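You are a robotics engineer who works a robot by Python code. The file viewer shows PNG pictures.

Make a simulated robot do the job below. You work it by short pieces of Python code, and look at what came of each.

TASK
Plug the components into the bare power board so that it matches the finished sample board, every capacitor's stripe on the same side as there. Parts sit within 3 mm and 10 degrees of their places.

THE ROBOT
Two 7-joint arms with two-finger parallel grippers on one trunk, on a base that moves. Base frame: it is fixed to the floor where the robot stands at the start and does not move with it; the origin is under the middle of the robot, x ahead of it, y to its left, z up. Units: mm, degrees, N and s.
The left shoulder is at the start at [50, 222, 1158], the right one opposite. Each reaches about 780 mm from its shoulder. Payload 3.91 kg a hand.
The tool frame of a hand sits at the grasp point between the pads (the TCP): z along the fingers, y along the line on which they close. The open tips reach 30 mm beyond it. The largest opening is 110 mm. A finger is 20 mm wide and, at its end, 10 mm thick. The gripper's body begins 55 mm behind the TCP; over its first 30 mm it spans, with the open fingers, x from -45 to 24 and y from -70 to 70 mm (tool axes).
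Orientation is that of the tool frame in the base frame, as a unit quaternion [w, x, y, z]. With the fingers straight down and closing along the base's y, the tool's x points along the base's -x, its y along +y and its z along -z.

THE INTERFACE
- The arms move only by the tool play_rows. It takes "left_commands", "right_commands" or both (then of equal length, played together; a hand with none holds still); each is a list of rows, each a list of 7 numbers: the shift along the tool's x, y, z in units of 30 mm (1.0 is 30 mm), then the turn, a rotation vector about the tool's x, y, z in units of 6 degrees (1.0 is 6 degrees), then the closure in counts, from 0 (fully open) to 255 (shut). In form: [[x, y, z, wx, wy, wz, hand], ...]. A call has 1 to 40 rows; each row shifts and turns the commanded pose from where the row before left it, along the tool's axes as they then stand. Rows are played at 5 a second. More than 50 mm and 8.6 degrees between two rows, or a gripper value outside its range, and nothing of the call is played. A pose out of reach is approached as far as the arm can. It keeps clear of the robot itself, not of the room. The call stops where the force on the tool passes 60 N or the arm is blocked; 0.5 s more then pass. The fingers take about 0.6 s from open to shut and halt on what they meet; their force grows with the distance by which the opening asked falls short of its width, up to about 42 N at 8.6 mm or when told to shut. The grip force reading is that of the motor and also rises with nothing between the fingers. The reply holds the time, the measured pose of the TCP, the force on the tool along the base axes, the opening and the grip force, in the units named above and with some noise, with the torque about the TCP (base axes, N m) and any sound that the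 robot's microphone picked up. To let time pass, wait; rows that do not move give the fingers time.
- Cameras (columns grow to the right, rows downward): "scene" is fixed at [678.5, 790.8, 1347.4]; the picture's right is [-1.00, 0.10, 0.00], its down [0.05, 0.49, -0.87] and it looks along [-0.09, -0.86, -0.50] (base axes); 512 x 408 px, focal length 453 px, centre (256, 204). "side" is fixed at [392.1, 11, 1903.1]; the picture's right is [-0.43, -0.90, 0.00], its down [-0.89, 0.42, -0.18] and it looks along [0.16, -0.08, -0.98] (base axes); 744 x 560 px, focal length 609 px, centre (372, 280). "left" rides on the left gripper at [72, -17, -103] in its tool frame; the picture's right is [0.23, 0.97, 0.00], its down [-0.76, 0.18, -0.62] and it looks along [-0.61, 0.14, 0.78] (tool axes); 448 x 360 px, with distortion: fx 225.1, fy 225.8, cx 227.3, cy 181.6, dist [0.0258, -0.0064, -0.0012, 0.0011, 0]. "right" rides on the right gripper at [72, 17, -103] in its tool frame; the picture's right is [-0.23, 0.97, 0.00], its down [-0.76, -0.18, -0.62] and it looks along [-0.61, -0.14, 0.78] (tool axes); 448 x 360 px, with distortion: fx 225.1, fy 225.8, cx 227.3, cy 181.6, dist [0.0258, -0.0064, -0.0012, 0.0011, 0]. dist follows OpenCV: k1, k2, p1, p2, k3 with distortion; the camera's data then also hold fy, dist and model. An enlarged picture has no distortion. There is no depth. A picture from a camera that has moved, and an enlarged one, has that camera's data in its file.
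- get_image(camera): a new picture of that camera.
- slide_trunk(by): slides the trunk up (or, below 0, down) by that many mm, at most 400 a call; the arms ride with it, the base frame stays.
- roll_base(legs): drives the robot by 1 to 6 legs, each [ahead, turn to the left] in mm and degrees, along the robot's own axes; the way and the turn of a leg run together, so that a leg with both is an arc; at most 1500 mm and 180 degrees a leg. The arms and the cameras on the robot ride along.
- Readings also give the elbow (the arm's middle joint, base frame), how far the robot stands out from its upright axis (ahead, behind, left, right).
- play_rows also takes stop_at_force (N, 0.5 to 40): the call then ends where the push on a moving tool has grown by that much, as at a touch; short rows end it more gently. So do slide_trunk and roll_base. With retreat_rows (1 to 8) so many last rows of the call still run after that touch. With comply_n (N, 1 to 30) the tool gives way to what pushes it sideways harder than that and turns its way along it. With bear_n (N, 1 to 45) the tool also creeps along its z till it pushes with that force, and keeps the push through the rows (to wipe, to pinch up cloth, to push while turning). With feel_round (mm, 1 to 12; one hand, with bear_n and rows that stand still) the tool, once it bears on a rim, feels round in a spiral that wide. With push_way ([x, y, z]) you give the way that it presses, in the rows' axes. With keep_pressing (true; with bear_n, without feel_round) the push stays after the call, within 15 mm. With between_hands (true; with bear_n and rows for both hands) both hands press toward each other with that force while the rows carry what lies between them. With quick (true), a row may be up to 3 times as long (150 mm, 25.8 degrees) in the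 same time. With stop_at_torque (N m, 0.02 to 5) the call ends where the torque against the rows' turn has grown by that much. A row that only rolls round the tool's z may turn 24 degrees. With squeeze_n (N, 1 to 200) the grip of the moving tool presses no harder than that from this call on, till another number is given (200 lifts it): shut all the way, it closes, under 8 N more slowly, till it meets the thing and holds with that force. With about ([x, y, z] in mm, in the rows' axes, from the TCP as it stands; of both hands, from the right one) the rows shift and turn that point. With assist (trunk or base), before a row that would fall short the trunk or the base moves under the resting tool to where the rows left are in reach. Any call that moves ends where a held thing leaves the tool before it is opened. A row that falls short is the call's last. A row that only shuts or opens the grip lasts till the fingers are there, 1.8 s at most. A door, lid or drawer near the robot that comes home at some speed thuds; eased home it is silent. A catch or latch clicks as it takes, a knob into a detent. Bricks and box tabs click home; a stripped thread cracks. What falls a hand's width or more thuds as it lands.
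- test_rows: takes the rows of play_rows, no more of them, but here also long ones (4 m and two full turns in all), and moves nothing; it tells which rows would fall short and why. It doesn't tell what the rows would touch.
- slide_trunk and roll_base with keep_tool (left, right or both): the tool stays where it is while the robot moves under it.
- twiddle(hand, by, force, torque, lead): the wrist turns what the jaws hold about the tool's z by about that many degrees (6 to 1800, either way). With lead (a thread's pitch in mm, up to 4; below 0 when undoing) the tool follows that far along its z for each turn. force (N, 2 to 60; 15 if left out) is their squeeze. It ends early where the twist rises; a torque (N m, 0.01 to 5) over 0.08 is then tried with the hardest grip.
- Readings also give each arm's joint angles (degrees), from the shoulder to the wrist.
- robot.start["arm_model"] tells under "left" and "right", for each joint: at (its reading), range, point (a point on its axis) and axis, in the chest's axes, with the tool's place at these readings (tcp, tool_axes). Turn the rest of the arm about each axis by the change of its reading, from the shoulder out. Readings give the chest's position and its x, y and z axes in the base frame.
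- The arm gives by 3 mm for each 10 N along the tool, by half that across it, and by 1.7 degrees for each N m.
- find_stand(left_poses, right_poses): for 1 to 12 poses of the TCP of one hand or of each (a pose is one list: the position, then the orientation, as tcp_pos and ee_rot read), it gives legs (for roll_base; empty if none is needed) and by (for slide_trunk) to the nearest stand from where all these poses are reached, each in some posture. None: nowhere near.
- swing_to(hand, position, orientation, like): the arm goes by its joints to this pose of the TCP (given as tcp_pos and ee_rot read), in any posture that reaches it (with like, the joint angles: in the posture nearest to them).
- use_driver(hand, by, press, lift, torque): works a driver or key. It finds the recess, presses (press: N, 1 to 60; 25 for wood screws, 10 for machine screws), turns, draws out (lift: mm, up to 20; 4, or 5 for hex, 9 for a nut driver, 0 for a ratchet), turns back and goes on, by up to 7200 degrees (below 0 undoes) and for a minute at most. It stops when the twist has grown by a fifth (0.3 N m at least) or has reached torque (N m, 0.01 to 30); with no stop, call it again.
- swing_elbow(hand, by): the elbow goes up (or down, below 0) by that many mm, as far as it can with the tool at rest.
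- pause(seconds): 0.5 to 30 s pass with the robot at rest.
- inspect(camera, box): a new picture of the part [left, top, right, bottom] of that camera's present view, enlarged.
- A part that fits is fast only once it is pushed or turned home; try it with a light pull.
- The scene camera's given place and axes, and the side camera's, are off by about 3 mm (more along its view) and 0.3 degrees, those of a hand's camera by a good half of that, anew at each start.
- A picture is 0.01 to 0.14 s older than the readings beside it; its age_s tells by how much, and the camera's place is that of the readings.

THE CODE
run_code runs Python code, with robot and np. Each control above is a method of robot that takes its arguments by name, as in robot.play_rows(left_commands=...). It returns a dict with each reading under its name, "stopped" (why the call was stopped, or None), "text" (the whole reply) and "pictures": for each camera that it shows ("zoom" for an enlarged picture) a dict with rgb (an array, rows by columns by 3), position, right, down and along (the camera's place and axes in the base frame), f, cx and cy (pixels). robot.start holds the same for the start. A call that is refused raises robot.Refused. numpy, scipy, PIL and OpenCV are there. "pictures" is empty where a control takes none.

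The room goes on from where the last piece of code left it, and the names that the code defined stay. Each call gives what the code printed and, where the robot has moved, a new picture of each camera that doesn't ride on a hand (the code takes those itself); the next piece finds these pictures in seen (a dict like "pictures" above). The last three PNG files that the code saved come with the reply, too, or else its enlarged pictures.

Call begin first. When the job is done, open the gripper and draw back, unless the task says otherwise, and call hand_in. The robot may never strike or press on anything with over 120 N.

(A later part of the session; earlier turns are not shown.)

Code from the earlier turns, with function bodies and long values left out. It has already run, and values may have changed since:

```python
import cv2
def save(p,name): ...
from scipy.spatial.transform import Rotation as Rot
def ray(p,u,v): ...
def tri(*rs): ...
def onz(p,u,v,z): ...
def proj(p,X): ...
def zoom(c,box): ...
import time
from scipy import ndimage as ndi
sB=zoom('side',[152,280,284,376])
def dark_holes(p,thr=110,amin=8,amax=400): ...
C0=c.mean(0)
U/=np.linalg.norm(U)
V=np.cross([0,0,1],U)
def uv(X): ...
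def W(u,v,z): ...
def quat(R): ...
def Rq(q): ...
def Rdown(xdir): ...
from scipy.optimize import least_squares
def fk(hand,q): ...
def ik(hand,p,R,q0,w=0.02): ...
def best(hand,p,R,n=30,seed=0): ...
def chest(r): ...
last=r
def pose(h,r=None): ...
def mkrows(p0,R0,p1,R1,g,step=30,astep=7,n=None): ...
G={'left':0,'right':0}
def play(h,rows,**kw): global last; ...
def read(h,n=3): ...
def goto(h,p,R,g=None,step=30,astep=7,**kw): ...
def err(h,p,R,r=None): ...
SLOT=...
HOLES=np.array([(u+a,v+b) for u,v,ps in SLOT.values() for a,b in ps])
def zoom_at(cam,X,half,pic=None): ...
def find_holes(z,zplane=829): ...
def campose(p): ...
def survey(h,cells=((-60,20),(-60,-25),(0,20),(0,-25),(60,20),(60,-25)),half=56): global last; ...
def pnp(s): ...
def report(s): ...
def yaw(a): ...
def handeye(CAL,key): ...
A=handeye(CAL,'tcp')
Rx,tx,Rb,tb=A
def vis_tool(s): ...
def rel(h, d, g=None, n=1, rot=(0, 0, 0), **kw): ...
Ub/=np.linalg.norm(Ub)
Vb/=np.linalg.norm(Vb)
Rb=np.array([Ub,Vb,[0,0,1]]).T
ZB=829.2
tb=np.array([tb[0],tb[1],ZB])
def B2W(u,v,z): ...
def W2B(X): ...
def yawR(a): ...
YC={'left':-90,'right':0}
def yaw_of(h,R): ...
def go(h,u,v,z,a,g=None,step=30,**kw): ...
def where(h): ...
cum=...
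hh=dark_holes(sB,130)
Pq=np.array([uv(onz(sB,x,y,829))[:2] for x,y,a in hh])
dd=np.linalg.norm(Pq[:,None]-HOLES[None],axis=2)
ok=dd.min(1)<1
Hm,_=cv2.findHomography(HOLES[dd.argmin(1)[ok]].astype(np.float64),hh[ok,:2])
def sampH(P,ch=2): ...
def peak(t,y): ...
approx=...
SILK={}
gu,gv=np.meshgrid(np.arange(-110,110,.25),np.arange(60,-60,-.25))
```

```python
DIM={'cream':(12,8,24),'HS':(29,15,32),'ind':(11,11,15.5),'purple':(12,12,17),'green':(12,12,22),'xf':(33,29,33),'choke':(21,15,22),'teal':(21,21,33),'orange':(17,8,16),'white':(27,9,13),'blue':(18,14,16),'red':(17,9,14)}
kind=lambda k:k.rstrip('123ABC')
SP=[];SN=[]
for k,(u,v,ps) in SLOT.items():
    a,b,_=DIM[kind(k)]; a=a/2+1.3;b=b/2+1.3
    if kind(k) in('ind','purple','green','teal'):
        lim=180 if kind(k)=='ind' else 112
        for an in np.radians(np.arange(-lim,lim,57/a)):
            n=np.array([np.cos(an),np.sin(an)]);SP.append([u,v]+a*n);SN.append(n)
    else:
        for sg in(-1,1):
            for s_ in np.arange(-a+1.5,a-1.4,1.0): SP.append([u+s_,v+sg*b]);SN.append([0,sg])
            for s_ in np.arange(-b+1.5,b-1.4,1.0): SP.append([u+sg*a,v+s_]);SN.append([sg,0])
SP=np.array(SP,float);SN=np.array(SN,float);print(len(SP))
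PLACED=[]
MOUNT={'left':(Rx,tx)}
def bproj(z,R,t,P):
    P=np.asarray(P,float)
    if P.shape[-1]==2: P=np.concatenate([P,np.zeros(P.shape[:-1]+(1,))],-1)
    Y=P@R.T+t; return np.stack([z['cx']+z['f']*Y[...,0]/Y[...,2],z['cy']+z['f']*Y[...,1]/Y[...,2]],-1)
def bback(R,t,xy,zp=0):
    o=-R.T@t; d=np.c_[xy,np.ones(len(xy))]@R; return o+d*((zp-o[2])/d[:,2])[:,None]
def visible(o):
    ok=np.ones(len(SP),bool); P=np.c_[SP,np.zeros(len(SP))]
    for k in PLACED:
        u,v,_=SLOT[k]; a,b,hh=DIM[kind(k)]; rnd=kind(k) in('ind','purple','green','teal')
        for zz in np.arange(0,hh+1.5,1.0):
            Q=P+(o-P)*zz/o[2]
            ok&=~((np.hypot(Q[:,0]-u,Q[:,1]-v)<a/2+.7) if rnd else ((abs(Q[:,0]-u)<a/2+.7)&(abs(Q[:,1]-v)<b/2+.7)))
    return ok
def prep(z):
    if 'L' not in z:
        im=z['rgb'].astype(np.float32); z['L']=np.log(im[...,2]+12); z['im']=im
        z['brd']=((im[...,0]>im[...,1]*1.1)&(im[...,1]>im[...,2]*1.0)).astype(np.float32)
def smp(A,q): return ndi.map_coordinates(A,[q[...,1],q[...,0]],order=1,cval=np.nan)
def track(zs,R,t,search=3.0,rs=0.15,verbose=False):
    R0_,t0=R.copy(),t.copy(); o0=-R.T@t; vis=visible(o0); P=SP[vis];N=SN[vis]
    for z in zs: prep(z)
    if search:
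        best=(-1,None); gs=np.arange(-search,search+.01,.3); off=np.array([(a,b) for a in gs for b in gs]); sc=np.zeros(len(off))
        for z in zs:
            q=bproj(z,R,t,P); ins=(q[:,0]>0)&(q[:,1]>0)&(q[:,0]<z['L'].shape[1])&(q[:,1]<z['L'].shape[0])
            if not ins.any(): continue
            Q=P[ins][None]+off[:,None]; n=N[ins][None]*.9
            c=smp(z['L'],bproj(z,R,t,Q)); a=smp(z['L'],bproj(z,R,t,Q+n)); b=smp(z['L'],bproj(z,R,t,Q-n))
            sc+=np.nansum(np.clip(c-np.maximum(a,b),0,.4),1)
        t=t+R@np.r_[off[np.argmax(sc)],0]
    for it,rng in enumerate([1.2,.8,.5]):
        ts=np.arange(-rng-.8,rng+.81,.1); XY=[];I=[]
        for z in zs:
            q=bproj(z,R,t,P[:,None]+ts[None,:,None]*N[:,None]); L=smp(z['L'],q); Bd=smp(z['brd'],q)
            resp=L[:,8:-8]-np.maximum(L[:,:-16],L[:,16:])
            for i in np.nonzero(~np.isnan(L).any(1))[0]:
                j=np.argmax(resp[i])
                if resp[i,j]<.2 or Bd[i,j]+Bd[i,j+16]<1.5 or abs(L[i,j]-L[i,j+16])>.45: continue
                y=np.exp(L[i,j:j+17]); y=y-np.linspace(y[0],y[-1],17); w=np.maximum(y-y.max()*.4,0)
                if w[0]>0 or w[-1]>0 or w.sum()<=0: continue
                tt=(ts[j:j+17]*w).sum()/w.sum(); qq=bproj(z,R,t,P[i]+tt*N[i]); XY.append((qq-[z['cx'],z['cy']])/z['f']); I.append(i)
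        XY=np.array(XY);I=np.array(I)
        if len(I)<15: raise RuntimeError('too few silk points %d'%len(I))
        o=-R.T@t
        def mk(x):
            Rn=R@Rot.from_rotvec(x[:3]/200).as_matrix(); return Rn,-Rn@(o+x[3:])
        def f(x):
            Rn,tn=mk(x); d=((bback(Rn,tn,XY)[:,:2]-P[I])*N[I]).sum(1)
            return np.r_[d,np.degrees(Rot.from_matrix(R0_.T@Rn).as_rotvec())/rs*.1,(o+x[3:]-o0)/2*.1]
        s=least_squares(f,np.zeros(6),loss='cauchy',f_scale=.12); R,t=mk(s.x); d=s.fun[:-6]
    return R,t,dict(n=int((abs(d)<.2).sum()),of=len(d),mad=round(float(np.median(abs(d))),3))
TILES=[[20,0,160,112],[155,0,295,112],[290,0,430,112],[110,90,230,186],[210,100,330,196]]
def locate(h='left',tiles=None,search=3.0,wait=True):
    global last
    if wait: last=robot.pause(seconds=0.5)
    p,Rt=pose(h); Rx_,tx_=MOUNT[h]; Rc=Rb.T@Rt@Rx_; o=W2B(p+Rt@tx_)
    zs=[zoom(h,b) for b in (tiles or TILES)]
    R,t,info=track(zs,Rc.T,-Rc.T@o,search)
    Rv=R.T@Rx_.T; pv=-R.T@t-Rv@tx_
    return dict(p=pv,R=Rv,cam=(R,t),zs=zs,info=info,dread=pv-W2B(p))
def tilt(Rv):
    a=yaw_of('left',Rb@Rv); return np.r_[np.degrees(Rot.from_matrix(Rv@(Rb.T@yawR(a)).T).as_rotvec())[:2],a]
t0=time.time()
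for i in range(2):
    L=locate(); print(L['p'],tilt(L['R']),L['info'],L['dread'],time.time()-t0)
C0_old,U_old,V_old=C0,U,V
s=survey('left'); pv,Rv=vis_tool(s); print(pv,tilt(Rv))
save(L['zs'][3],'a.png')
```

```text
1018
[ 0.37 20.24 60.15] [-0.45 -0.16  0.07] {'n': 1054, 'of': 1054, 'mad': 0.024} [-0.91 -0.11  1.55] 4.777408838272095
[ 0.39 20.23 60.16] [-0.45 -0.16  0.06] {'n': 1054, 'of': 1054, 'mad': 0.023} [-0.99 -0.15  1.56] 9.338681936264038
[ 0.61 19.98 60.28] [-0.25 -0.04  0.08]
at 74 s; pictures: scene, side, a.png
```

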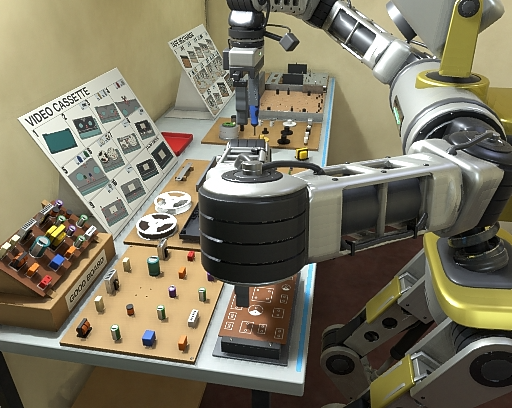

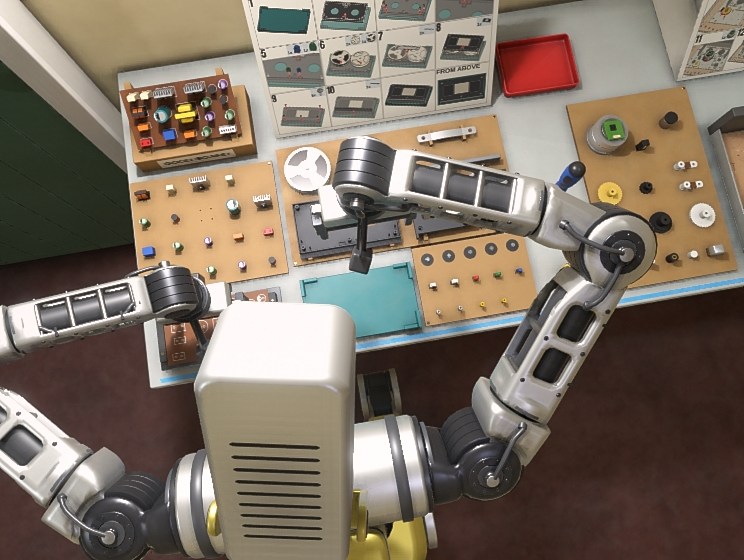

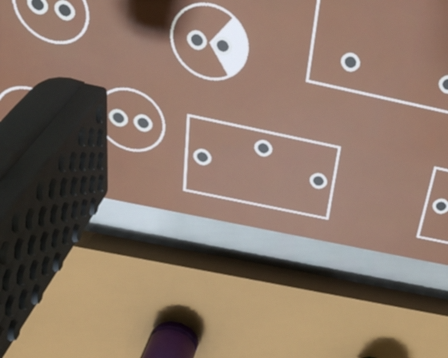

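```python
TV=[]
for (u,v,z,a) in [(-10,170,110,-180),(-50,100,150,-90),(30,90,130,0)]:
    go('left',u,v,z,a)
    try:
        L=locate(tiles=[[0,0,150,120],[150,0,300,120],[298,0,448,120],[110,100,230,196],[210,110,330,206]])
        print(L['p'],tilt(L['R']),L['info'],L['dread'])
        full=robot.get_image(camera='left')['pictures']['left']
        z_=zoom_at('left',B2W(0,214.3,-18),40,full); TV.append((L,z_)); print(bproj(z_,*L['cam'],np.array([[a,214.3+b,-18] for a in(-10,10) for b in(-10,10)])))
    except Exception as e: print(e)
save(np.hstack([z_['rgb'][:356] for L,z_ in TV]),'a.png')
```

```text
[ -8.9  169.3  111.86] [  -0.06    0.08 -180.04] {'n': 149, 'of': 149, 'mad': 0.012} [ 1.73 -0.04  0.06]
[[124.03 234.85]
 [155.35  93.69]
 [240.28 265.18]
 [278.24 127.82]]
[-49.38 100.3  149.85] [  0.04  -0.03 -89.88] {'n': 943, 'of': 943, 'mad': 0.038} [ 1.09  1.37 -0.45]
[[193.83 125.96]
 [271.95 143.43]
 [160.17 198.42]
 [235.57 214.56]]
[ 30.62  90.23 130.02] [0.07 0.12 0.03] {'n': 490, 'of': 490, 'mad': 0.037} [-0.3  -1.65  0.22]
[[275.62 151.51]
 [256.88 209.31]
 [199.66 137.52]
 [183.56 196.33]]
at 87 s; pictures: scene, side, a.png
```

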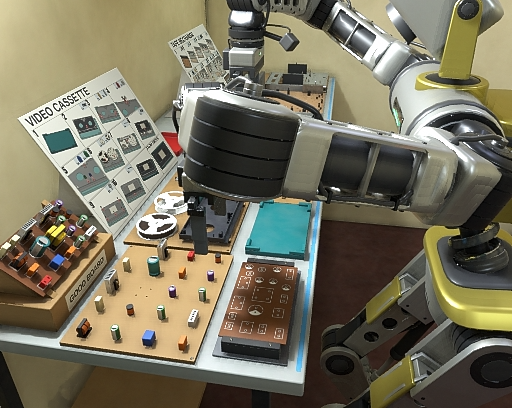

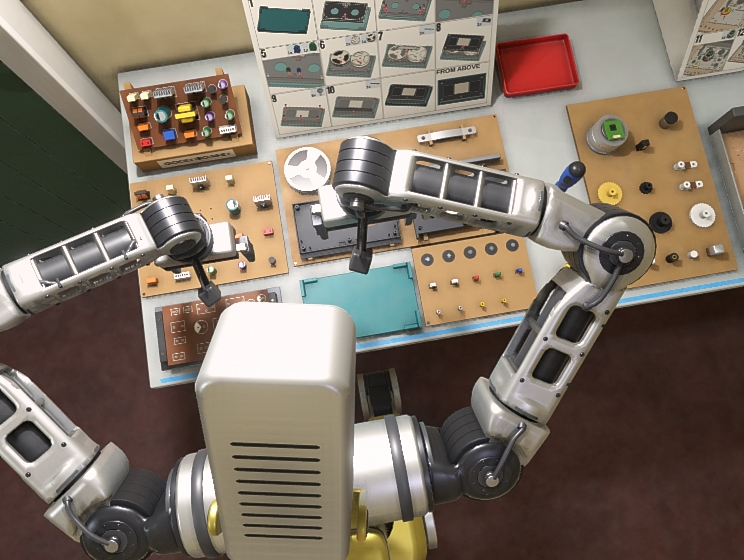

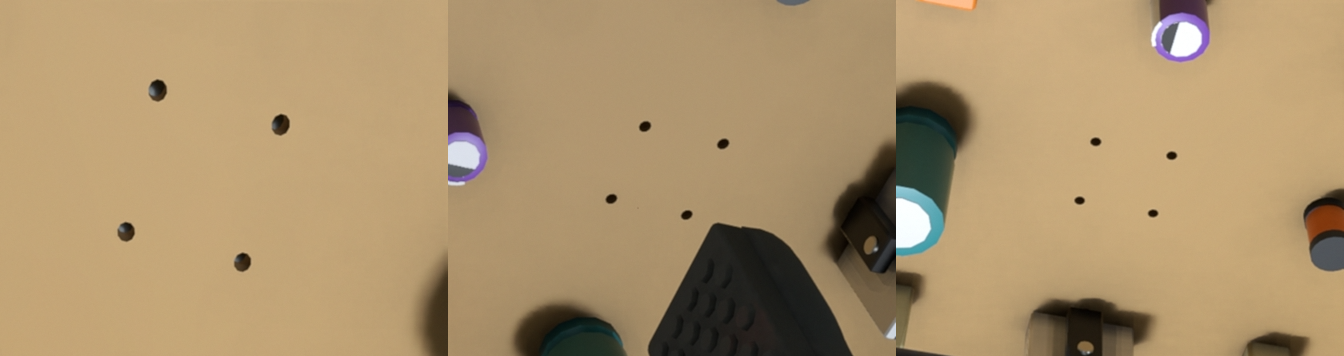

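```python
def bray(z,cam,x,y):
    R,t=cam; d=R.T@np.array([(x-z['cx'])/z['f'],(y-z['cy'])/z['f'],1]); return -R.T@t,d/np.linalg.norm(d)
for a in(-10,10):
  for b in(-10,10):
    rs=[]
    for L,z_ in TV:
        q=bproj(z_,*L['cam'],np.array([a,214.3+b,-18])).astype(int); sub=z_['rgb'][q[1]-18:q[1]+19,q[0]-18:q[0]+19,0]
        m=ndi.binary_fill_holes(sub<110); ys,xs=np.nonzero(m); rs.append(bray(z_,L['cam'],xs.mean()+q[0]-18,ys.mean()+q[1]-18))
    print(tri(*rs))
def Robs(pitch=25):
    c,s=np.cos(np.radians(pitch)),np.sin(np.radians(pitch)); z=np.array([-c,0,-s]);x=np.array([s,0,-c]); return Rb@np.array([x,np.cross(z,x),z]).T
Ro=Robs(); Po=B2W(335,0,50)-Ro@np.array([72,17,-103.]); print(W2B(Po))
last=robot.pause(seconds=.5)
p0,R0=pose('right'); pm=B2W(280,0,200)
rows=mkrows(p0,R0,pm,yawR(90),0)+mkrows(pm,yawR(90),Po+[0,0,50],Ro,0)+mkrows(Po+[0,0,50],Ro,Po,Ro,0)
print(len(rows),robot.test_rows(right_commands=rows)['text'])
```

```text
(array([-10.06, 204.93, -17.61]), [0.2331783564112706, 0.2556123493889266, 0.18581489993284267])
(array([-10.06, 224.93, -17.56]), [0.2783882041126491, 0.28714453868408213, 0.21211489714655032])
(array([  9.9 , 204.96, -17.59]), [0.21574274687404021, 0.2825153024307588, 0.19975656778151035])
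(array([  9.9 , 224.92, -17.54]), [0.1982346004246531, 0.30094589605367933, 0.22209803300074382])
[211.22  17.    71.72]
25 right hand would fall short: row 13, 15, 16, 17, 18, 19, 20, 21, 22, 23, 24, 25 (row 13: joint 6, 7 at its end (1 is at the shoulder); short by 5.0 mm and 6.0 degrees; another posture of the arm reaches the last pose; with assist the robot looks for a place from which the rows are in reach)
at 87 s; pictures: scene, side
```

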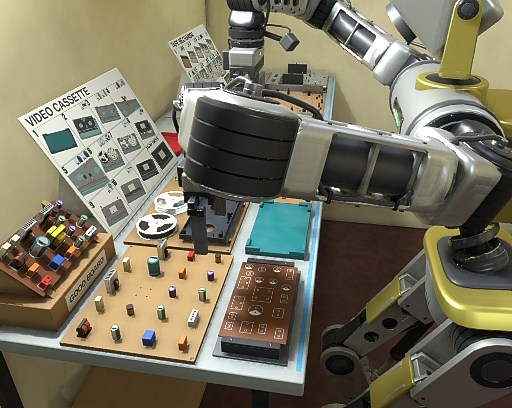

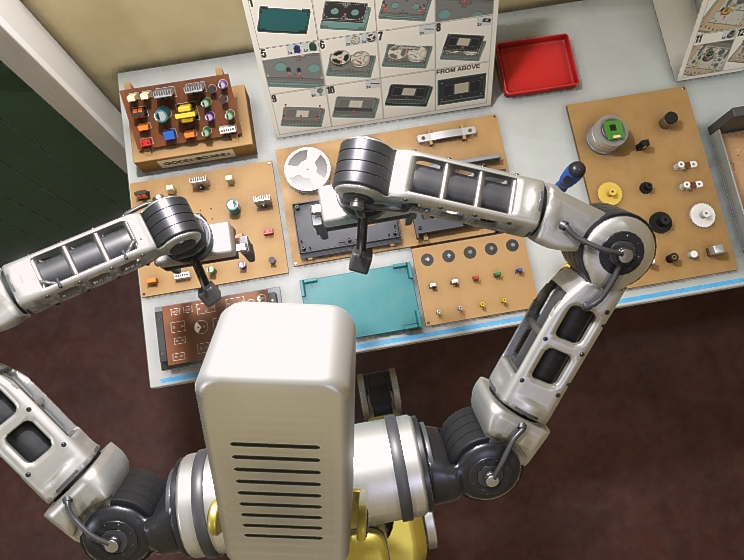

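```python
cp,cR=chest(last); print(last['right_joint angles'])
for mrg,q in best('right',cR.T@(Po+[0,0,100]-cp),cR.T@Ro,n=40)[:10]: print(round(mrg),q.round(0),W2B(cp+cR@fk('right',q)[2]).round(0))
print()
for mrg,q in best('right',cR.T@(Po-cp),cR.T@Ro,n=40)[:10]: print(round(mrg),q.round(0),W2B(cp+cR@fk('right',q)[2]).round(0))
```

```text
[119.4, 38.8, -93.5, 107.0, -63.7, 97.5, -110.7]
11 [ 92.  67. -98. 133. -47.  30. 126.] [ 637. -119.  281.]
11 [ 81.  68. -87. 133. -53.  34. 131.] [ 637. -121.  260.]
11 [ 57.  65. -59. 133. -64.  43. 140.] [ 631. -126.  210.]
11 [ 54.  64. -57. 133. 115. -44. -39.] [ 629. -126.  203.]
11 [ 50.  62. -51. 133. 113. -46. -37.] [ 626. -127.  190.]
11 [ 43.  59. -43. 133. 109. -50. -35.] [ 618. -129.  169.]
11 [ 40.  57. -39. 133. 108. -53. -34.] [ 613. -130.  158.]
11 [ 32.  51. -30. 133. 103. -60. -32.] [ 595. -132.  125.]
11 [ 23.  33. -14. 133.  94. -80. -29.] [ 529. -136.   56.]
11 [ 22.  28. -10. 133.  92. -86. -28.] [ 504. -136.   39.]

17 [  87.   62. -115.  127.  -34.   20.   97.] [624. -98. 261.]
17 [  76.   64. -103.  127.  -46.   23.  107.] [ 628. -109.  239.]
17 [ 36.  61. -57. 127. 108. -40. -54.] [ 620. -148.  156.]
17 [ 44.  63. -66. 127. -68.  36. 124.] [ 625. -139.  174.]
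17 [ 27.  57. -46. 127. 104. -46. -51.] [ 611. -159.  130.]
17 [ 27.  57. -46. 127. 104. -46. -51.] [ 611. -160.  129.]
17 [ 16.  48. -31. 127.  97. -57. -49.] [ 585. -179.   86.]
17 [  6.  30. -14. 127.  87. -77. -48.] [ 516. -205.   24.]
17 [  5.  25. -11. 127.  85. -82. -48.] [ 493. -210.   11.]
17 [  4.  17.  -6. 127.  81. -90. -49.] [ 457. -215.   -4.]
at 87 s; pictures: none, as the robot has not moved
```

```python
YC['right']=-110
p0,R0=pose('right'); pm=B2W(280,20,220)
rows=mkrows(p0,R0,pm,yawR(-120),0,astep=8)+mkrows(pm,yawR(-120),pm,yawR(-240),0,astep=8)
rows2=mkrows(pm,yawR(-240),Po+[0,0,80],Ro,0,astep=8)
x=robot.test_rows(right_commands=rows+rows2); print(len(rows+rows2),x['text'])
if 'every row' in x['text']:
    go('left',0,20,120,0)
    play('right',rows+rows2); print(last['right_joint angles'],W2B(last['right_elbow']))
    goto('right',Po,Ro,step=15,stop_at_force=8); print(last['right_joint angles'],W2B(last['right_elbow']),W2B(last['right_tcp_pos']))
    save(robot.get_image(camera='right')['pictures']['right'],'a.png')
```

```text
40 every row is in reach
[105.2, 64.7, -117.8, 132.0, -33.9, 24.0, 111.2] [ 629.56 -109.77  307.1 ]
[87.6, 62.0, -115.8, 126.7, -33.7, 19.6, 96.7] [623.11 -99.24 263.1 ] [210.58  17.83  72.9 ]
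at 100 s; pictures: scene, side, a.png
```

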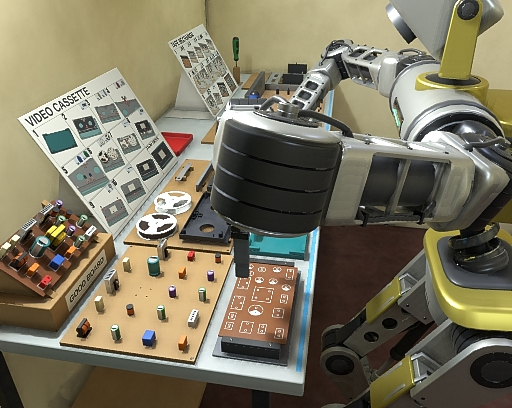

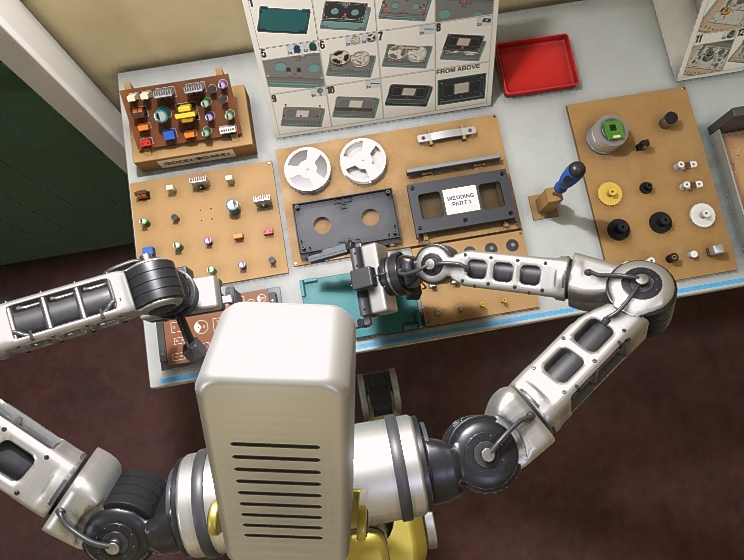

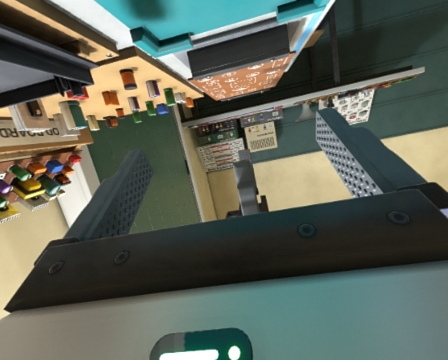

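```python
def wcount(w): return float(np.clip(255*(1-w/110),0,255))
def grip(h,w=None,g=None,n=1,**kw):
    g=wcount(w) if g is None else g
    return play(h,[[0,0,0,0,0,0,g]]*n,**kw)
def piccam(z):
    Rc=Rb.T@np.array([z['right'],z['down'],z['along']]).T; o=W2B(z['position']); return Rc.T,-Rc.T@o
def plane_view(z,cam,o,e1,e2,w,h,res=10,grid=5,marks=()):
    a,b=np.meshgrid(np.arange(-w/2,w/2,1/res),np.arange(h/2,-h/2,-1/res)); P=np.array(o)+a[...,None]*np.array(e1)+b[...,None]*np.array(e2)
    q=bproj(z,*cam,P).astype(np.float32); im=cv2.remap(z['rgb'],q[...,0],q[...,1],cv2.INTER_CUBIC)
    if grid:
        for x in np.arange(-(w/2//grid)*grid,w/2,grid):
            i=int(round((x+w/2)*res)); cv2.line(im,(i,0),(i,14 if x==0 else 6),(0,255,0),1); cv2.line(im,(i,im.shape[0]-1),(i,im.shape[0]-(15 if x==0 else 7)),(0,255,0),1)
        for y in np.arange(-(h/2//grid)*grid,h/2,grid):
            i=int(round((h/2-y)*res)); cv2.line(im,(0,i),(14 if y==0 else 6,i),(0,255,0),1); cv2.line(im,(im.shape[1]-1,i),(im.shape[1]-(15 if y==0 else 7),i),(0,255,0),1)
    for (x,y) in marks: cv2.drawMarker(im,(int(round((x+w/2)*res)),int(round((h/2-y)*res))),(255,0,255),cv2.MARKER_CROSS,7,1)
    return im
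def side_view(X,w=50,h=40,res=10,cam='right',half=38,**kw):
    z=zoom_at(cam,B2W(*X),half); c=piccam(z); o=-c[0].T@c[1]; d=np.array(X)-o; d[2]=0; d/=np.linalg.norm(d)
    return plane_view(z,c,X,np.cross(d,[0,0,1]),[0,0,1],w,h,res,**kw),z
grip('left',20); print(last['left_width'])
go('left',70,0,70,0)
L=locate(); print(L['p'],tilt(L['R']),L['info'],L['dread'])
im,zr=side_view(L['p']+L['R']@[0,0,30])
zl=zoom_at('left',B2W(*(L['p']+L['R']@[0,0,25])),45)
im2=cv2.resize(zl['rgb'],None,fx=2,fy=2,interpolation=cv2.INTER_CUBIC); w=last['left_width']
for x in(-10,10):
    for y in(-w/2,w/2):
        for zz in (30,20,10):
            q=bproj(zl,*L['cam'],L['p']+L['R']@[x,y,zz]); cv2.circle(im2,(int(q[0]*2+1),int(q[1]*2+1)),2,(0,255,0),-1)
save(im,'a.png'); save(im2,'b.png')
```

```text
19.6
[68.33 -0.57 69.47] [-0.07  0.11  0.03] {'n': 744, 'of': 744, 'mad': 0.025} [ 0.05  0.86 -0.43]
at 103 s; pictures: scene, side, a.png, b.png
```

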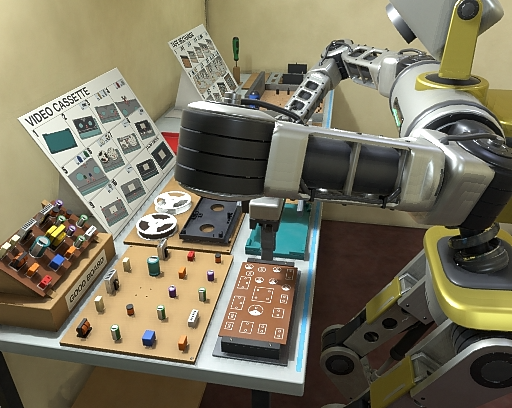

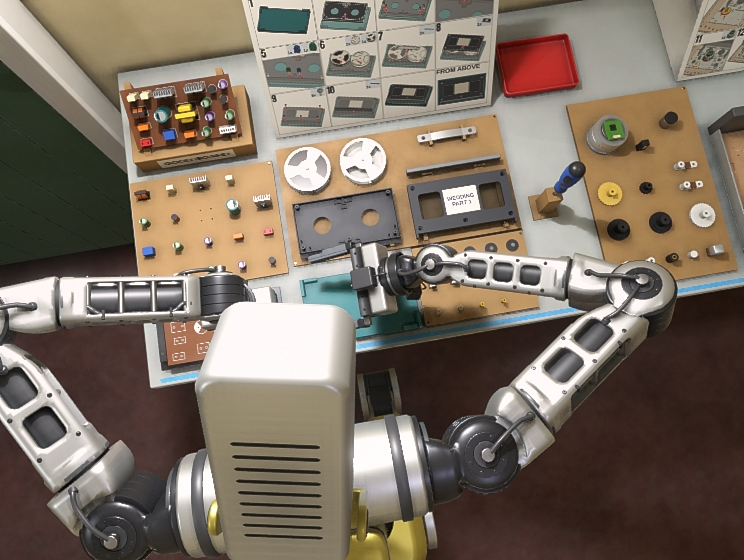

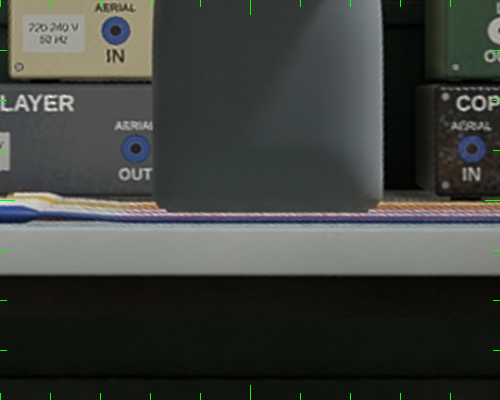

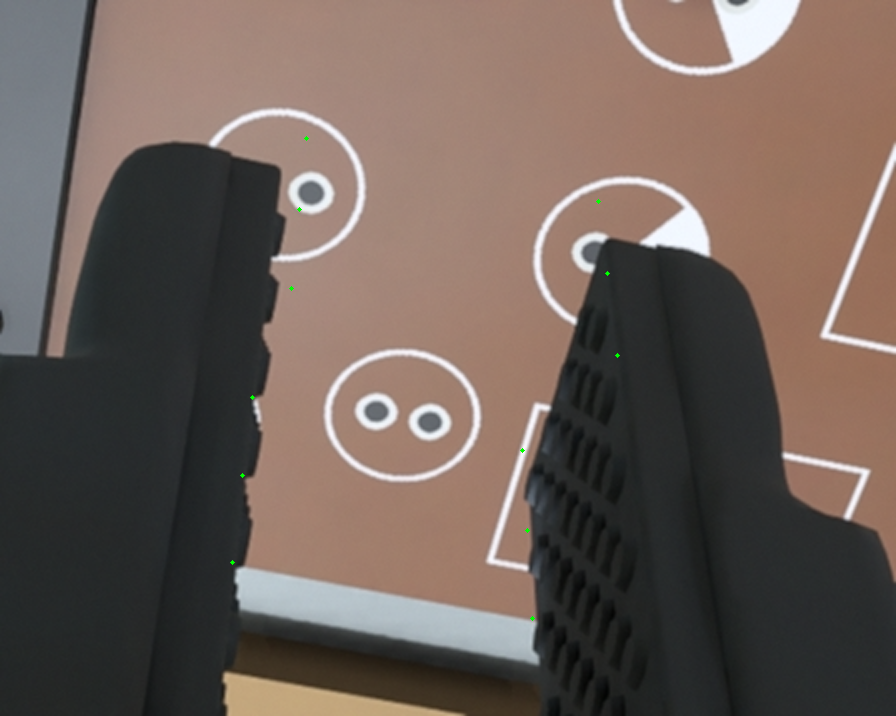

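```python
go('left',20,0,36,0); L=locate(); print(L['p'],L['info'],L['dread'])
r=rel('left',(0,0,-14),n=14,stop_at_force=2.5); print(r['left_wrist_force'],where('left'))
L=locate(); print(L['p'],tilt(L['R']),L['info'],L['dread'],last['left_mean force'])
im,zr=side_view([20,0,0],w=60,h=30)
save(im,'a.png')
for i in range(3):
    rel('left',(0,0,1)); L=locate(); print(L['p'],L['dread'],last['left_mean force'])
rel('left',(0,0,20))
```

```text
[20.12  1.98 35.39] {'n': 764, 'of': 765, 'mad': 0.022} [ 0.02 -0.99  0.09]
STOP: stopped in row 11 (left hand): the force on the tool changed by as much as was asked; the commanded pose now lies on the row's line, as far along as the tool got
[-1.2, 0.0, -0.6] (array([20.27,  0.2 , 26.3 ]), np.float64(0.01), array([-0.36,  0.07]))
[19.99 -0.17 26.67] [-0.41  0.03 -0.  ] {'n': 697, 'of': 698, 'mad': 0.023} [-0.37 -0.4   0.37] [0.06, -0.01, 0.34]
[19.84  0.9  27.71] [-0.37 -0.23 -0.39] [-0.01, -0.09, 0.18]
[19.81  0.91 28.75] [-0.84 -0.14 -0.85] [-0.17, 0.01, -0.51]
[19.81  0.94 29.78] [-0.3  -0.16 -0.62] [-0.52, 0.06, -0.53]
at 111 s; pictures: scene, side, a.png
```

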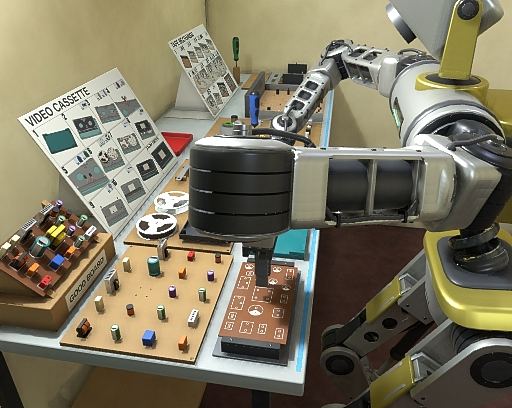

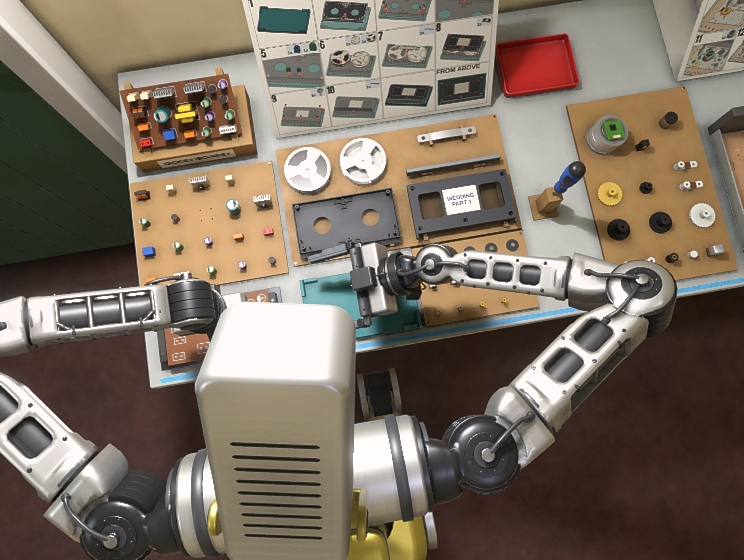

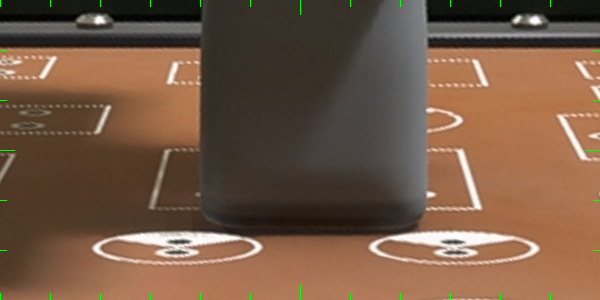

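```python
tx=tx+np.array([0,0,3.5]); MOUNT['left']=(Rx,tx); ZB=825.7; tb=np.array([tb[0],tb[1],ZB]); ZT=-17.6
TRAY={'choke':(-110,270),'creamA':(-55,270),'HSA':(0,270),'creamB':(55,270),'greenA':(-110,215),'indA':(-55,215),'teal':(55,215),'HSB':(110,215),
'blue':(-110,160),'greenB':(-55,160),'purpleA':(0,160),'orangeB':(55,160),'red':(110,160),'orangeA':(-110,105),'white':(-55,105),'greenC':(0,105),'purpleB':(55,105),'indB':(110,105)}
def toolcam(h='left'):
    Rx_,tx_=MOUNT[h]; return Rx_.T,-Rx_.T@tx_
def readcam(h='left'):
    p,Rt=pose(h); Rx_,tx_=MOUNT[h]; Rc=Rb.T@Rt@Rx_; o=W2B(p+Rt@tx_); return Rc.T,-Rc.T@o
def zoom_c(h,cam,X,half):
    Y=cam[0]@np.array(X,float)+cam[1]; c=np.array([227.3+225.1*Y[0]/Y[2],181.6+225.8*Y[1]/Y[2]]); hh=half*360/448
    cx=np.clip(c[0],half,448-half); cy=np.clip(c[1],hh,360-hh); return zoom(h,[cx-half,cy-hh,cx+half,cy+hh])
def wire(k):
    a,b,hh=DIM[kind(k)]
    if kind(k) in('ind','purple','green','teal'):
        an=np.radians(np.arange(0,360,15)); ring=np.c_[np.cos(an),np.sin(an)]*a/2
    else:
        ring=np.array([(x,y) for x in np.linspace(-a/2,a/2,7) for y in(-b/2,b/2)]+[(x,y) for x in(-a/2,a/2) for y in np.linspace(-b/2,b/2,5)])
    return np.r_[np.c_[ring,np.zeros(len(ring))],np.c_[ring,np.full(len(ring),hh)]]
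def overlay(z,cam,P,s=1.5,col=(0,255,0),im=None):
    im=cv2.resize(z['rgb'],None,fx=s,fy=s,interpolation=cv2.INTER_CUBIC) if im is None else im
    for q in bproj(z,*cam,P): cv2.circle(im,(int(round(((q[0]+.5)*s-.5)*4)),int(round(((q[1]+.5)*s-.5)*4))),5,col,-1,cv2.LINE_AA,2)
    return im
def settle(h,u,v,z,a):
    go(h,u,v,z,a); p=where(h)[0]
    if np.abs(p-[u,v,z]).max()>1.0: go(h,u,v,z,a)
k='red'; u,v=TRAY[k]
go('left',u,v,80,-90,g=wcount(20)); settle('left',u,v,ZT+30+18,-90); print(where('left'),last['left_width'])
cam=readcam(); z=zoom_c('left',cam,[u,v,ZT+10],38); save(overlay(z,cam,wire(k)+[u,v,ZT]),'a.png')
```

```text
(array([109.83, 159.55,  30.1 ]), np.float64(-89.69), array([ 0.09, -0.07])) 19.6
at 115 s; pictures: scene, side, a.png
```

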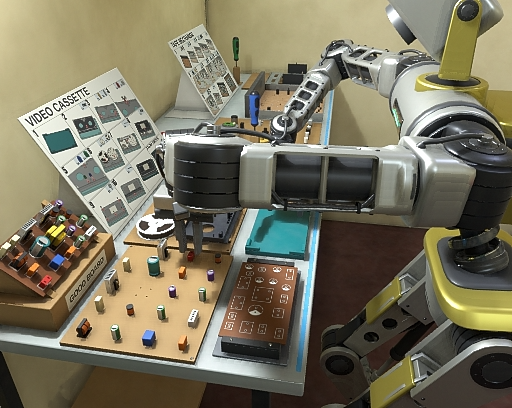

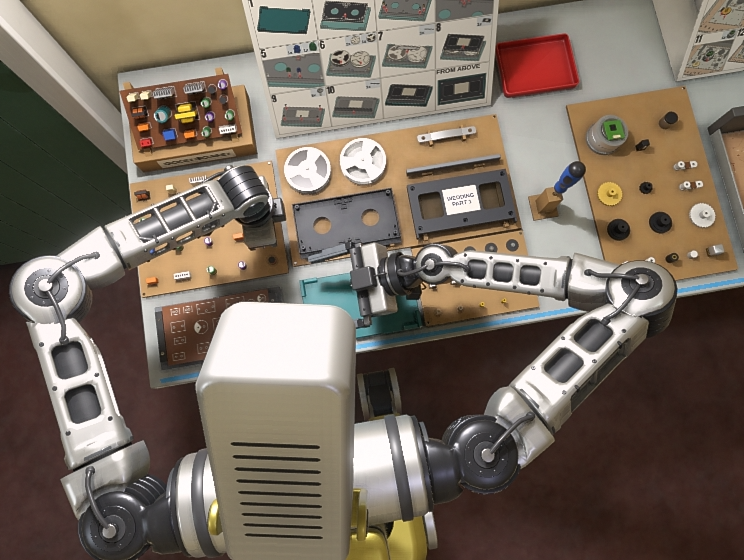

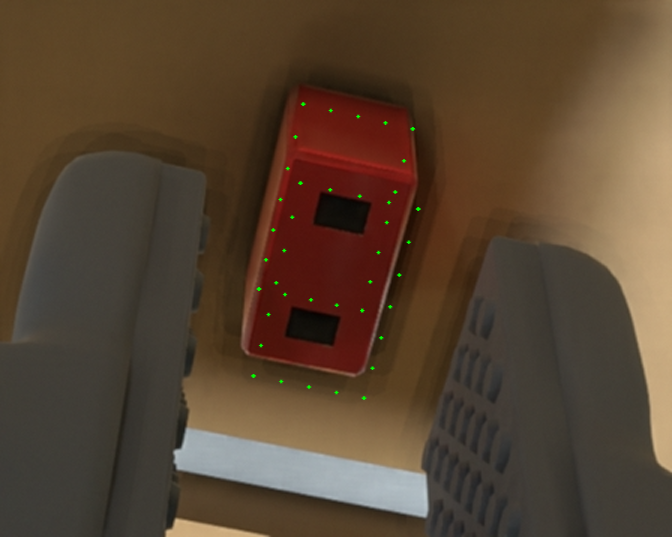

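```python
rel('left',(-1.5,0,-15),n=4,stop_at_force=5); print(where('left'))
r=grip('left',g=255,squeeze_n=30); r=robot.pause(seconds=.6); last=r; print(r['left_width'],r['left_grip_force'],r['left_mean force'])
cam=readcam(); z=zoom_c('left',cam,[u,v,ZT+10],38); save(overlay(z,cam,wire(k)+[u,v,ZT]),'a.png')
for i in range(3):
    r=rel('left',(0,0,3),n=2); print(r['left_wrist_force'],r['left_width'],where('left')[0])
rel('left',(0,0,50),n=3)
go('left',70,0,60,0)
L=locate(); print(L['p'],tilt(L['R']),L['info'],L['dread'])
im,zr=side_view(L['p']+L['R']@[0,0,30],w=40,h=30,res=15)
save(im,'b.png')
tc=toolcam(); z=zoom_c('left',tc,[0,0,26],38); save(overlay(z,tc,wire(k)*[1,1,-1]+[0,0,33]),'c.png')
```

```text
(array([108.81, 161.65,  14.9 ]), np.float64(-89.69), array([ 0.09, -0.07]))
9.0 28.6 [-0.23, 0.14, -0.03]
[0.0, 0.4, 0.1] 9.0 [109.69 160.03  17.1 ]
[0.4, 0.3, -0.1] 9.0 [108.95 160.44  21.1 ]
[-0.7, 0.4, 1.0] 9.0 [108.75 161.11  24.8 ]
[68.64 -0.68 59.21] [-0.17 -0.09  0.  ] {'n': 563, 'of': 563, 'mad': 0.025} [-0.04 -0.4   0.31]
at 124 s; pictures: scene, side, a.png, b.png, c.png
```

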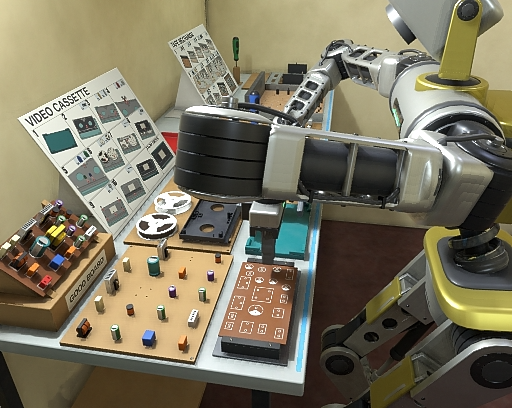

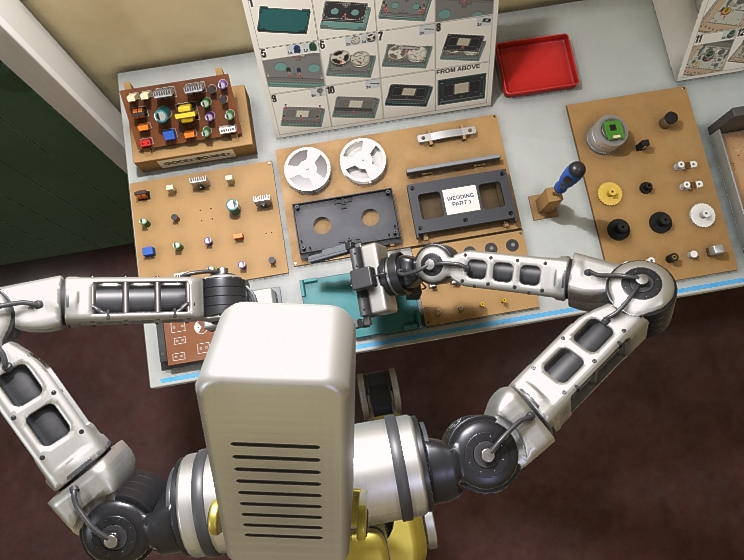

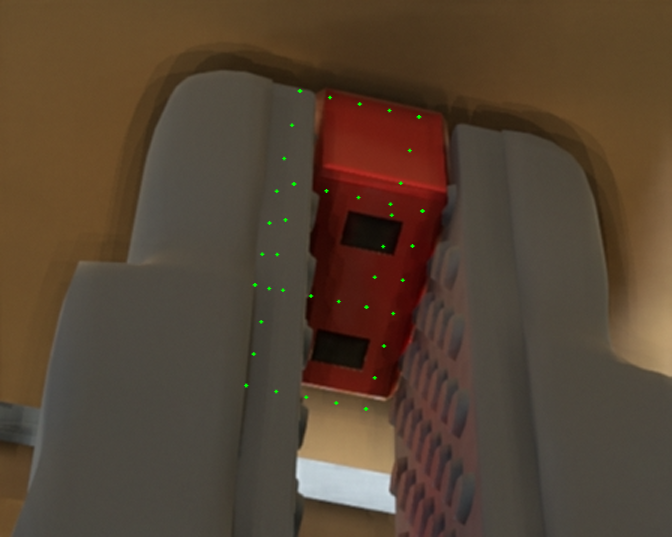

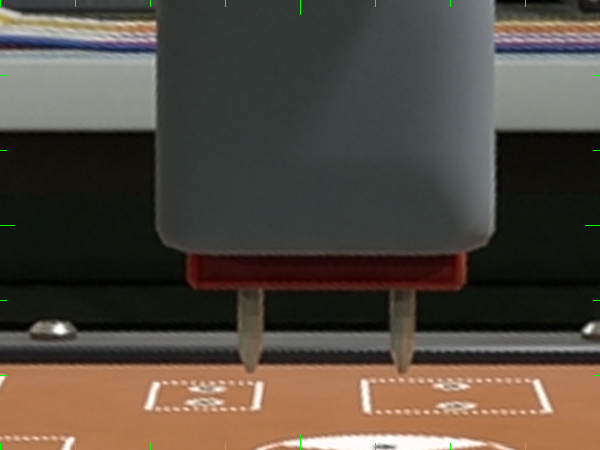

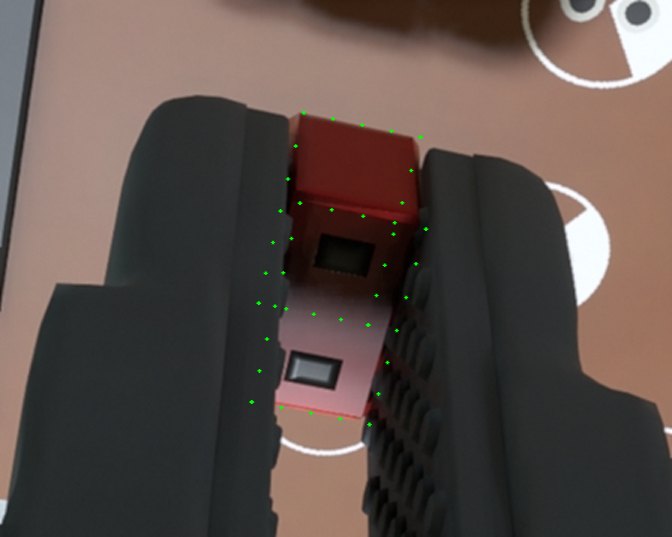

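```python
Y0=-0.33
def pins_at(L,pt): return L['p']+L['R']@np.array(pt,float)
def servo(k,pt,a,hgt,tol=0.5,n=5,h='left',atol=0.5):
    u,v,_=SLOT[k]; tgt=np.array([u,v,hgt])
    for i in range(n):
        L=locate(h); e=tgt-pins_at(L,pt); rot=np.degrees(Rot.from_matrix((Rb.T@yawR(a))@L['R'].T).as_rotvec()) if np.isscalar(a) else np.degrees(Rot.from_matrix(a@L['R'].T).as_rotvec())
        ew=Rb@e
        print('  err',e,'rot',rot,L['info'],'F',last[h+'_mean force'])
        if (np.abs(ew[:2]).max()<tol+.04*i and abs(e[2])<.8 and np.abs(rot).max()<atol) or i==n-1: break
        if np.abs(rot).max()>=atol:
            e=e-np.cross(np.radians(rot),L['R']@np.array(pt,float)); rel(h,e,rot=rot)
        else:
            ew=np.where(np.abs(ew)>=tol,np.sign(ew)*np.maximum(np.round(np.abs(ew)),1),0); rel(h,Rb.T@ew)
    return L
pt=[0,Y0,38.6]; u,v,_=SLOT['red']
go('left',u,v,60,-90); go('left',u,v,38.6+5,-90)
L=servo('red',pt,-90,4); L=servo('red',pt,-90,1.5)
im,zr=side_view([u,v,3],w=40,h=30,res=15); save(im,'a.png')
z=zoom_c('left',L['cam'],[u,v,3],38); save(overlay(z,L['cam'],SP),'b.png')
```

```text
err [ 0.56 -1.23 -1.34] rot [0.05 0.3  0.19] {'n': 226, 'of': 227, 'mad': 0.046} F [0.18, -0.13, -0.29]
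  err [ 0.42 -0.21 -0.4 ] rot [0.09 0.34 0.19] {'n': 223, 'of': 223, 'mad': 0.043} F [-0.08, -0.04, 0.13]
  err [ 0.44 -0.25 -2.91] rot [0.09 0.34 0.18] {'n': 225, 'of': 225, 'mad': 0.042} F [0.52, 0.59, 0.13]
  err [ 0.44 -0.38  0.18] rot [0.06 0.34 0.18] {'n': 209, 'of': 210, 'mad': 0.042} F [0.12, 0.09, -0.18]
at 131 s; pictures: scene, side, a.png, b.png
```

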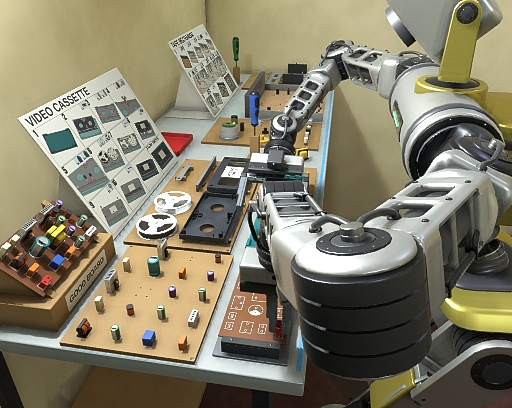

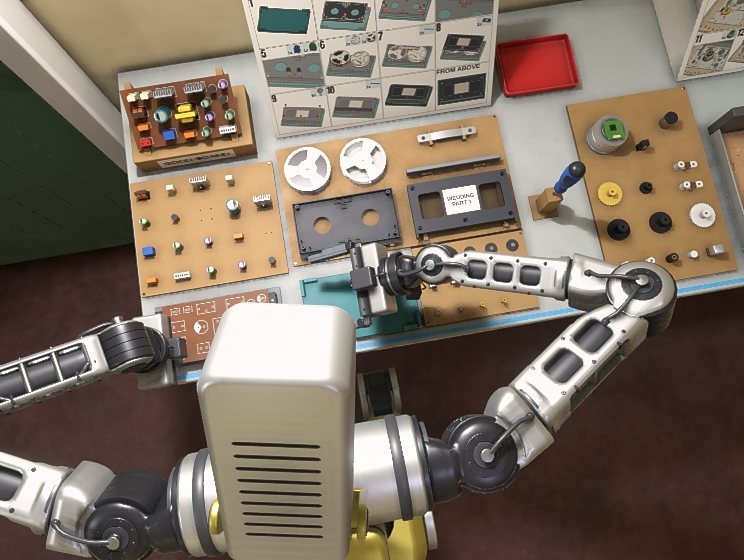

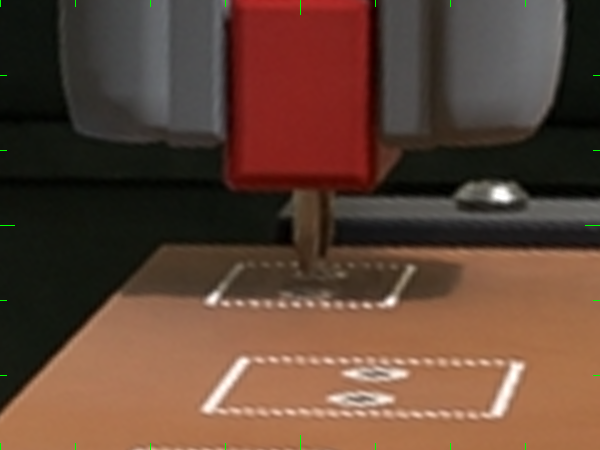

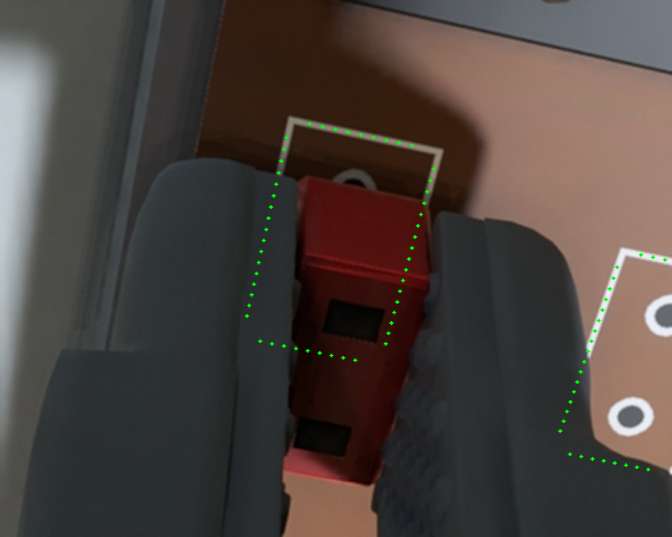

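```python
for i in range(11):
    r=rel('left',(0,0,-1)); txt=r['text']; L=locate(); F=Rb.T@np.array(last['left_mean force'])
    print(i,pins_at(L,pt)-[u,v,0],F,[l for l in txt.split('\n') if 'sound' in l or 'click' in l or 'hear' in l])
    if F[2]>9: break
im,zr=side_view([u,v,3],w=40,h=30,res=15); save(im,'a.png')
```

```text
0 [-0.38  0.38  0.6 ] [-0.1   0.05  1.09] []
1 [-0.34  0.38  0.01] [-0.11  0.2   1.65] []
2 [-0.24  0.38 -0.85] [-0.15  0.17  3.83] []
3 [-0.15  0.39 -1.37] [-0.18 -0.35  4.82] []
4 [-0.05  0.39 -2.07] [-0.26  0.04  4.66] []
5 [ 0.06  0.39 -2.8 ] [-0.32 -0.26  6.83] []
6 [ 0.13  0.38 -3.22] [-0.96 -0.31  7.47] []
7 [ 0.17  0.39 -3.46] [-1.38 -0.82  7.98] []
8 [ 0.21  0.4  -5.96] [-1.02 -0.58  6.14] ['heard: snap']
9 [ 0.21  0.41 -6.  ] [-1.37 -1.07  8.41] []
10 [ 0.23  0.42 -6.07] [-1.07 -0.66 11.22] []
at 141 s; pictures: scene, side, a.png
```

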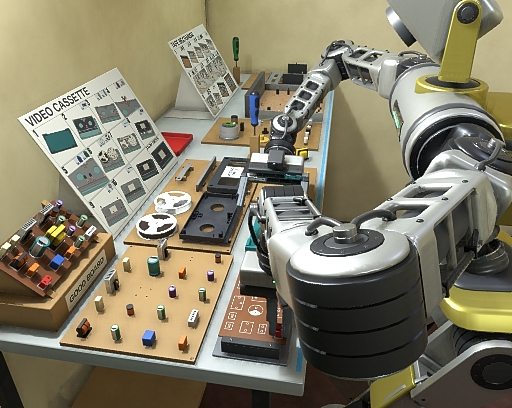

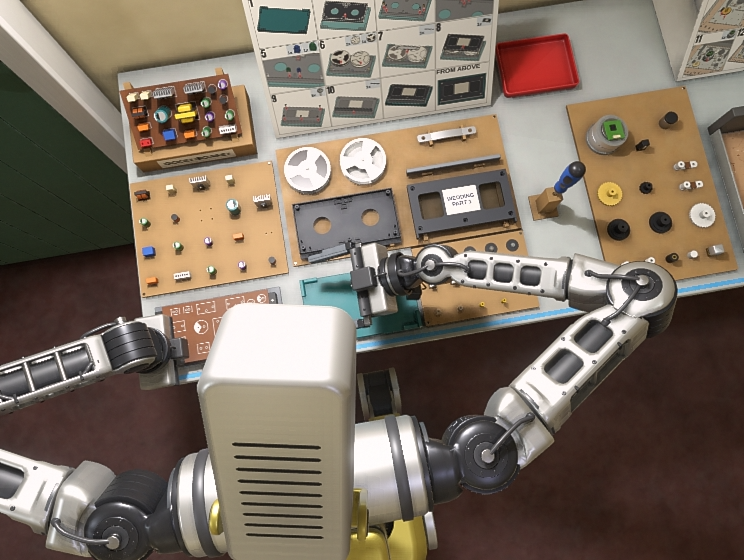

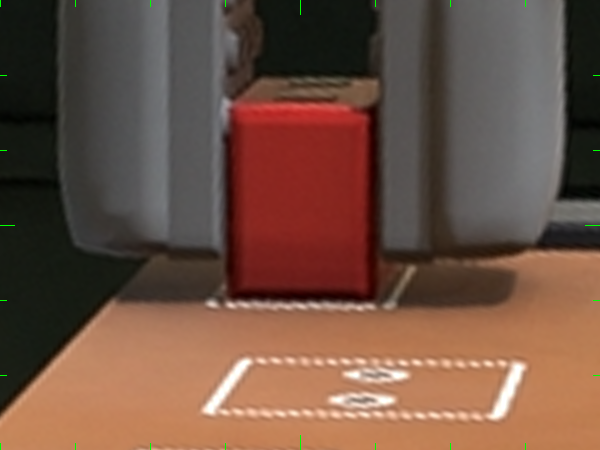

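```python
def heard(r): return [l for l in r['text'].split('\n') if 'heard' in l]
def force(h='left'):
    global last
    last=robot.pause(seconds=.5); return Rb.T@np.array(last[h+'_mean force'])
def release(k,h='left',extra=4.5,up=40):
    F=force(h); rel(h,(0,0,round(max(F[2],0)*.33+.4)),n=2); F=force(h); w=last[h+'_width']
    grip(h,w+extra,n=2); print('released: F before',F,'width',w,'->',last[h+'_width'])
    rel(h,(0,0,15),n=5,stop_at_force=5); rel(h,(0,0,up-15),n=2)
    if k not in PLACED: PLACED.append(k)
release('red')
im,zr=side_view([u,v,5],w=40,h=30,res=10); save(im,'a.png')
def approach(k,a,wopen,clear=4,dv=0,du=0):
    u,v=TRAY[k]; hh=DIM[kind(k)][2]; p=where('left')[0]
    if p[2]<78: rel('left',(0,0,80-p[2]))
    go('left',u+du,v+dv,80,a,g=wcount(wopen)); settle('left',u+du,v+dv,ZT+30+hh+clear,a); print(where('left'),last['left_width'])
    cam=readcam(); z=zoom_c('left',cam,[u,v,ZT+hh*.7],38); return z,cam
k='orangeA'; z,cam=approach(k,-90,20); save(overlay(z,cam,wire(k)+[*TRAY[k],ZT]),'b.png')
```

```text
released: F before [ 0.47  0.02 -0.37] width 9.0 -> 13.9
(array([-110.3 ,  104.77,   32.8 ]), np.float64(-90.11), array([ 0.04, -0.32])) 19.9
at 149 s; pictures: scene, side, a.png, b.png
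```

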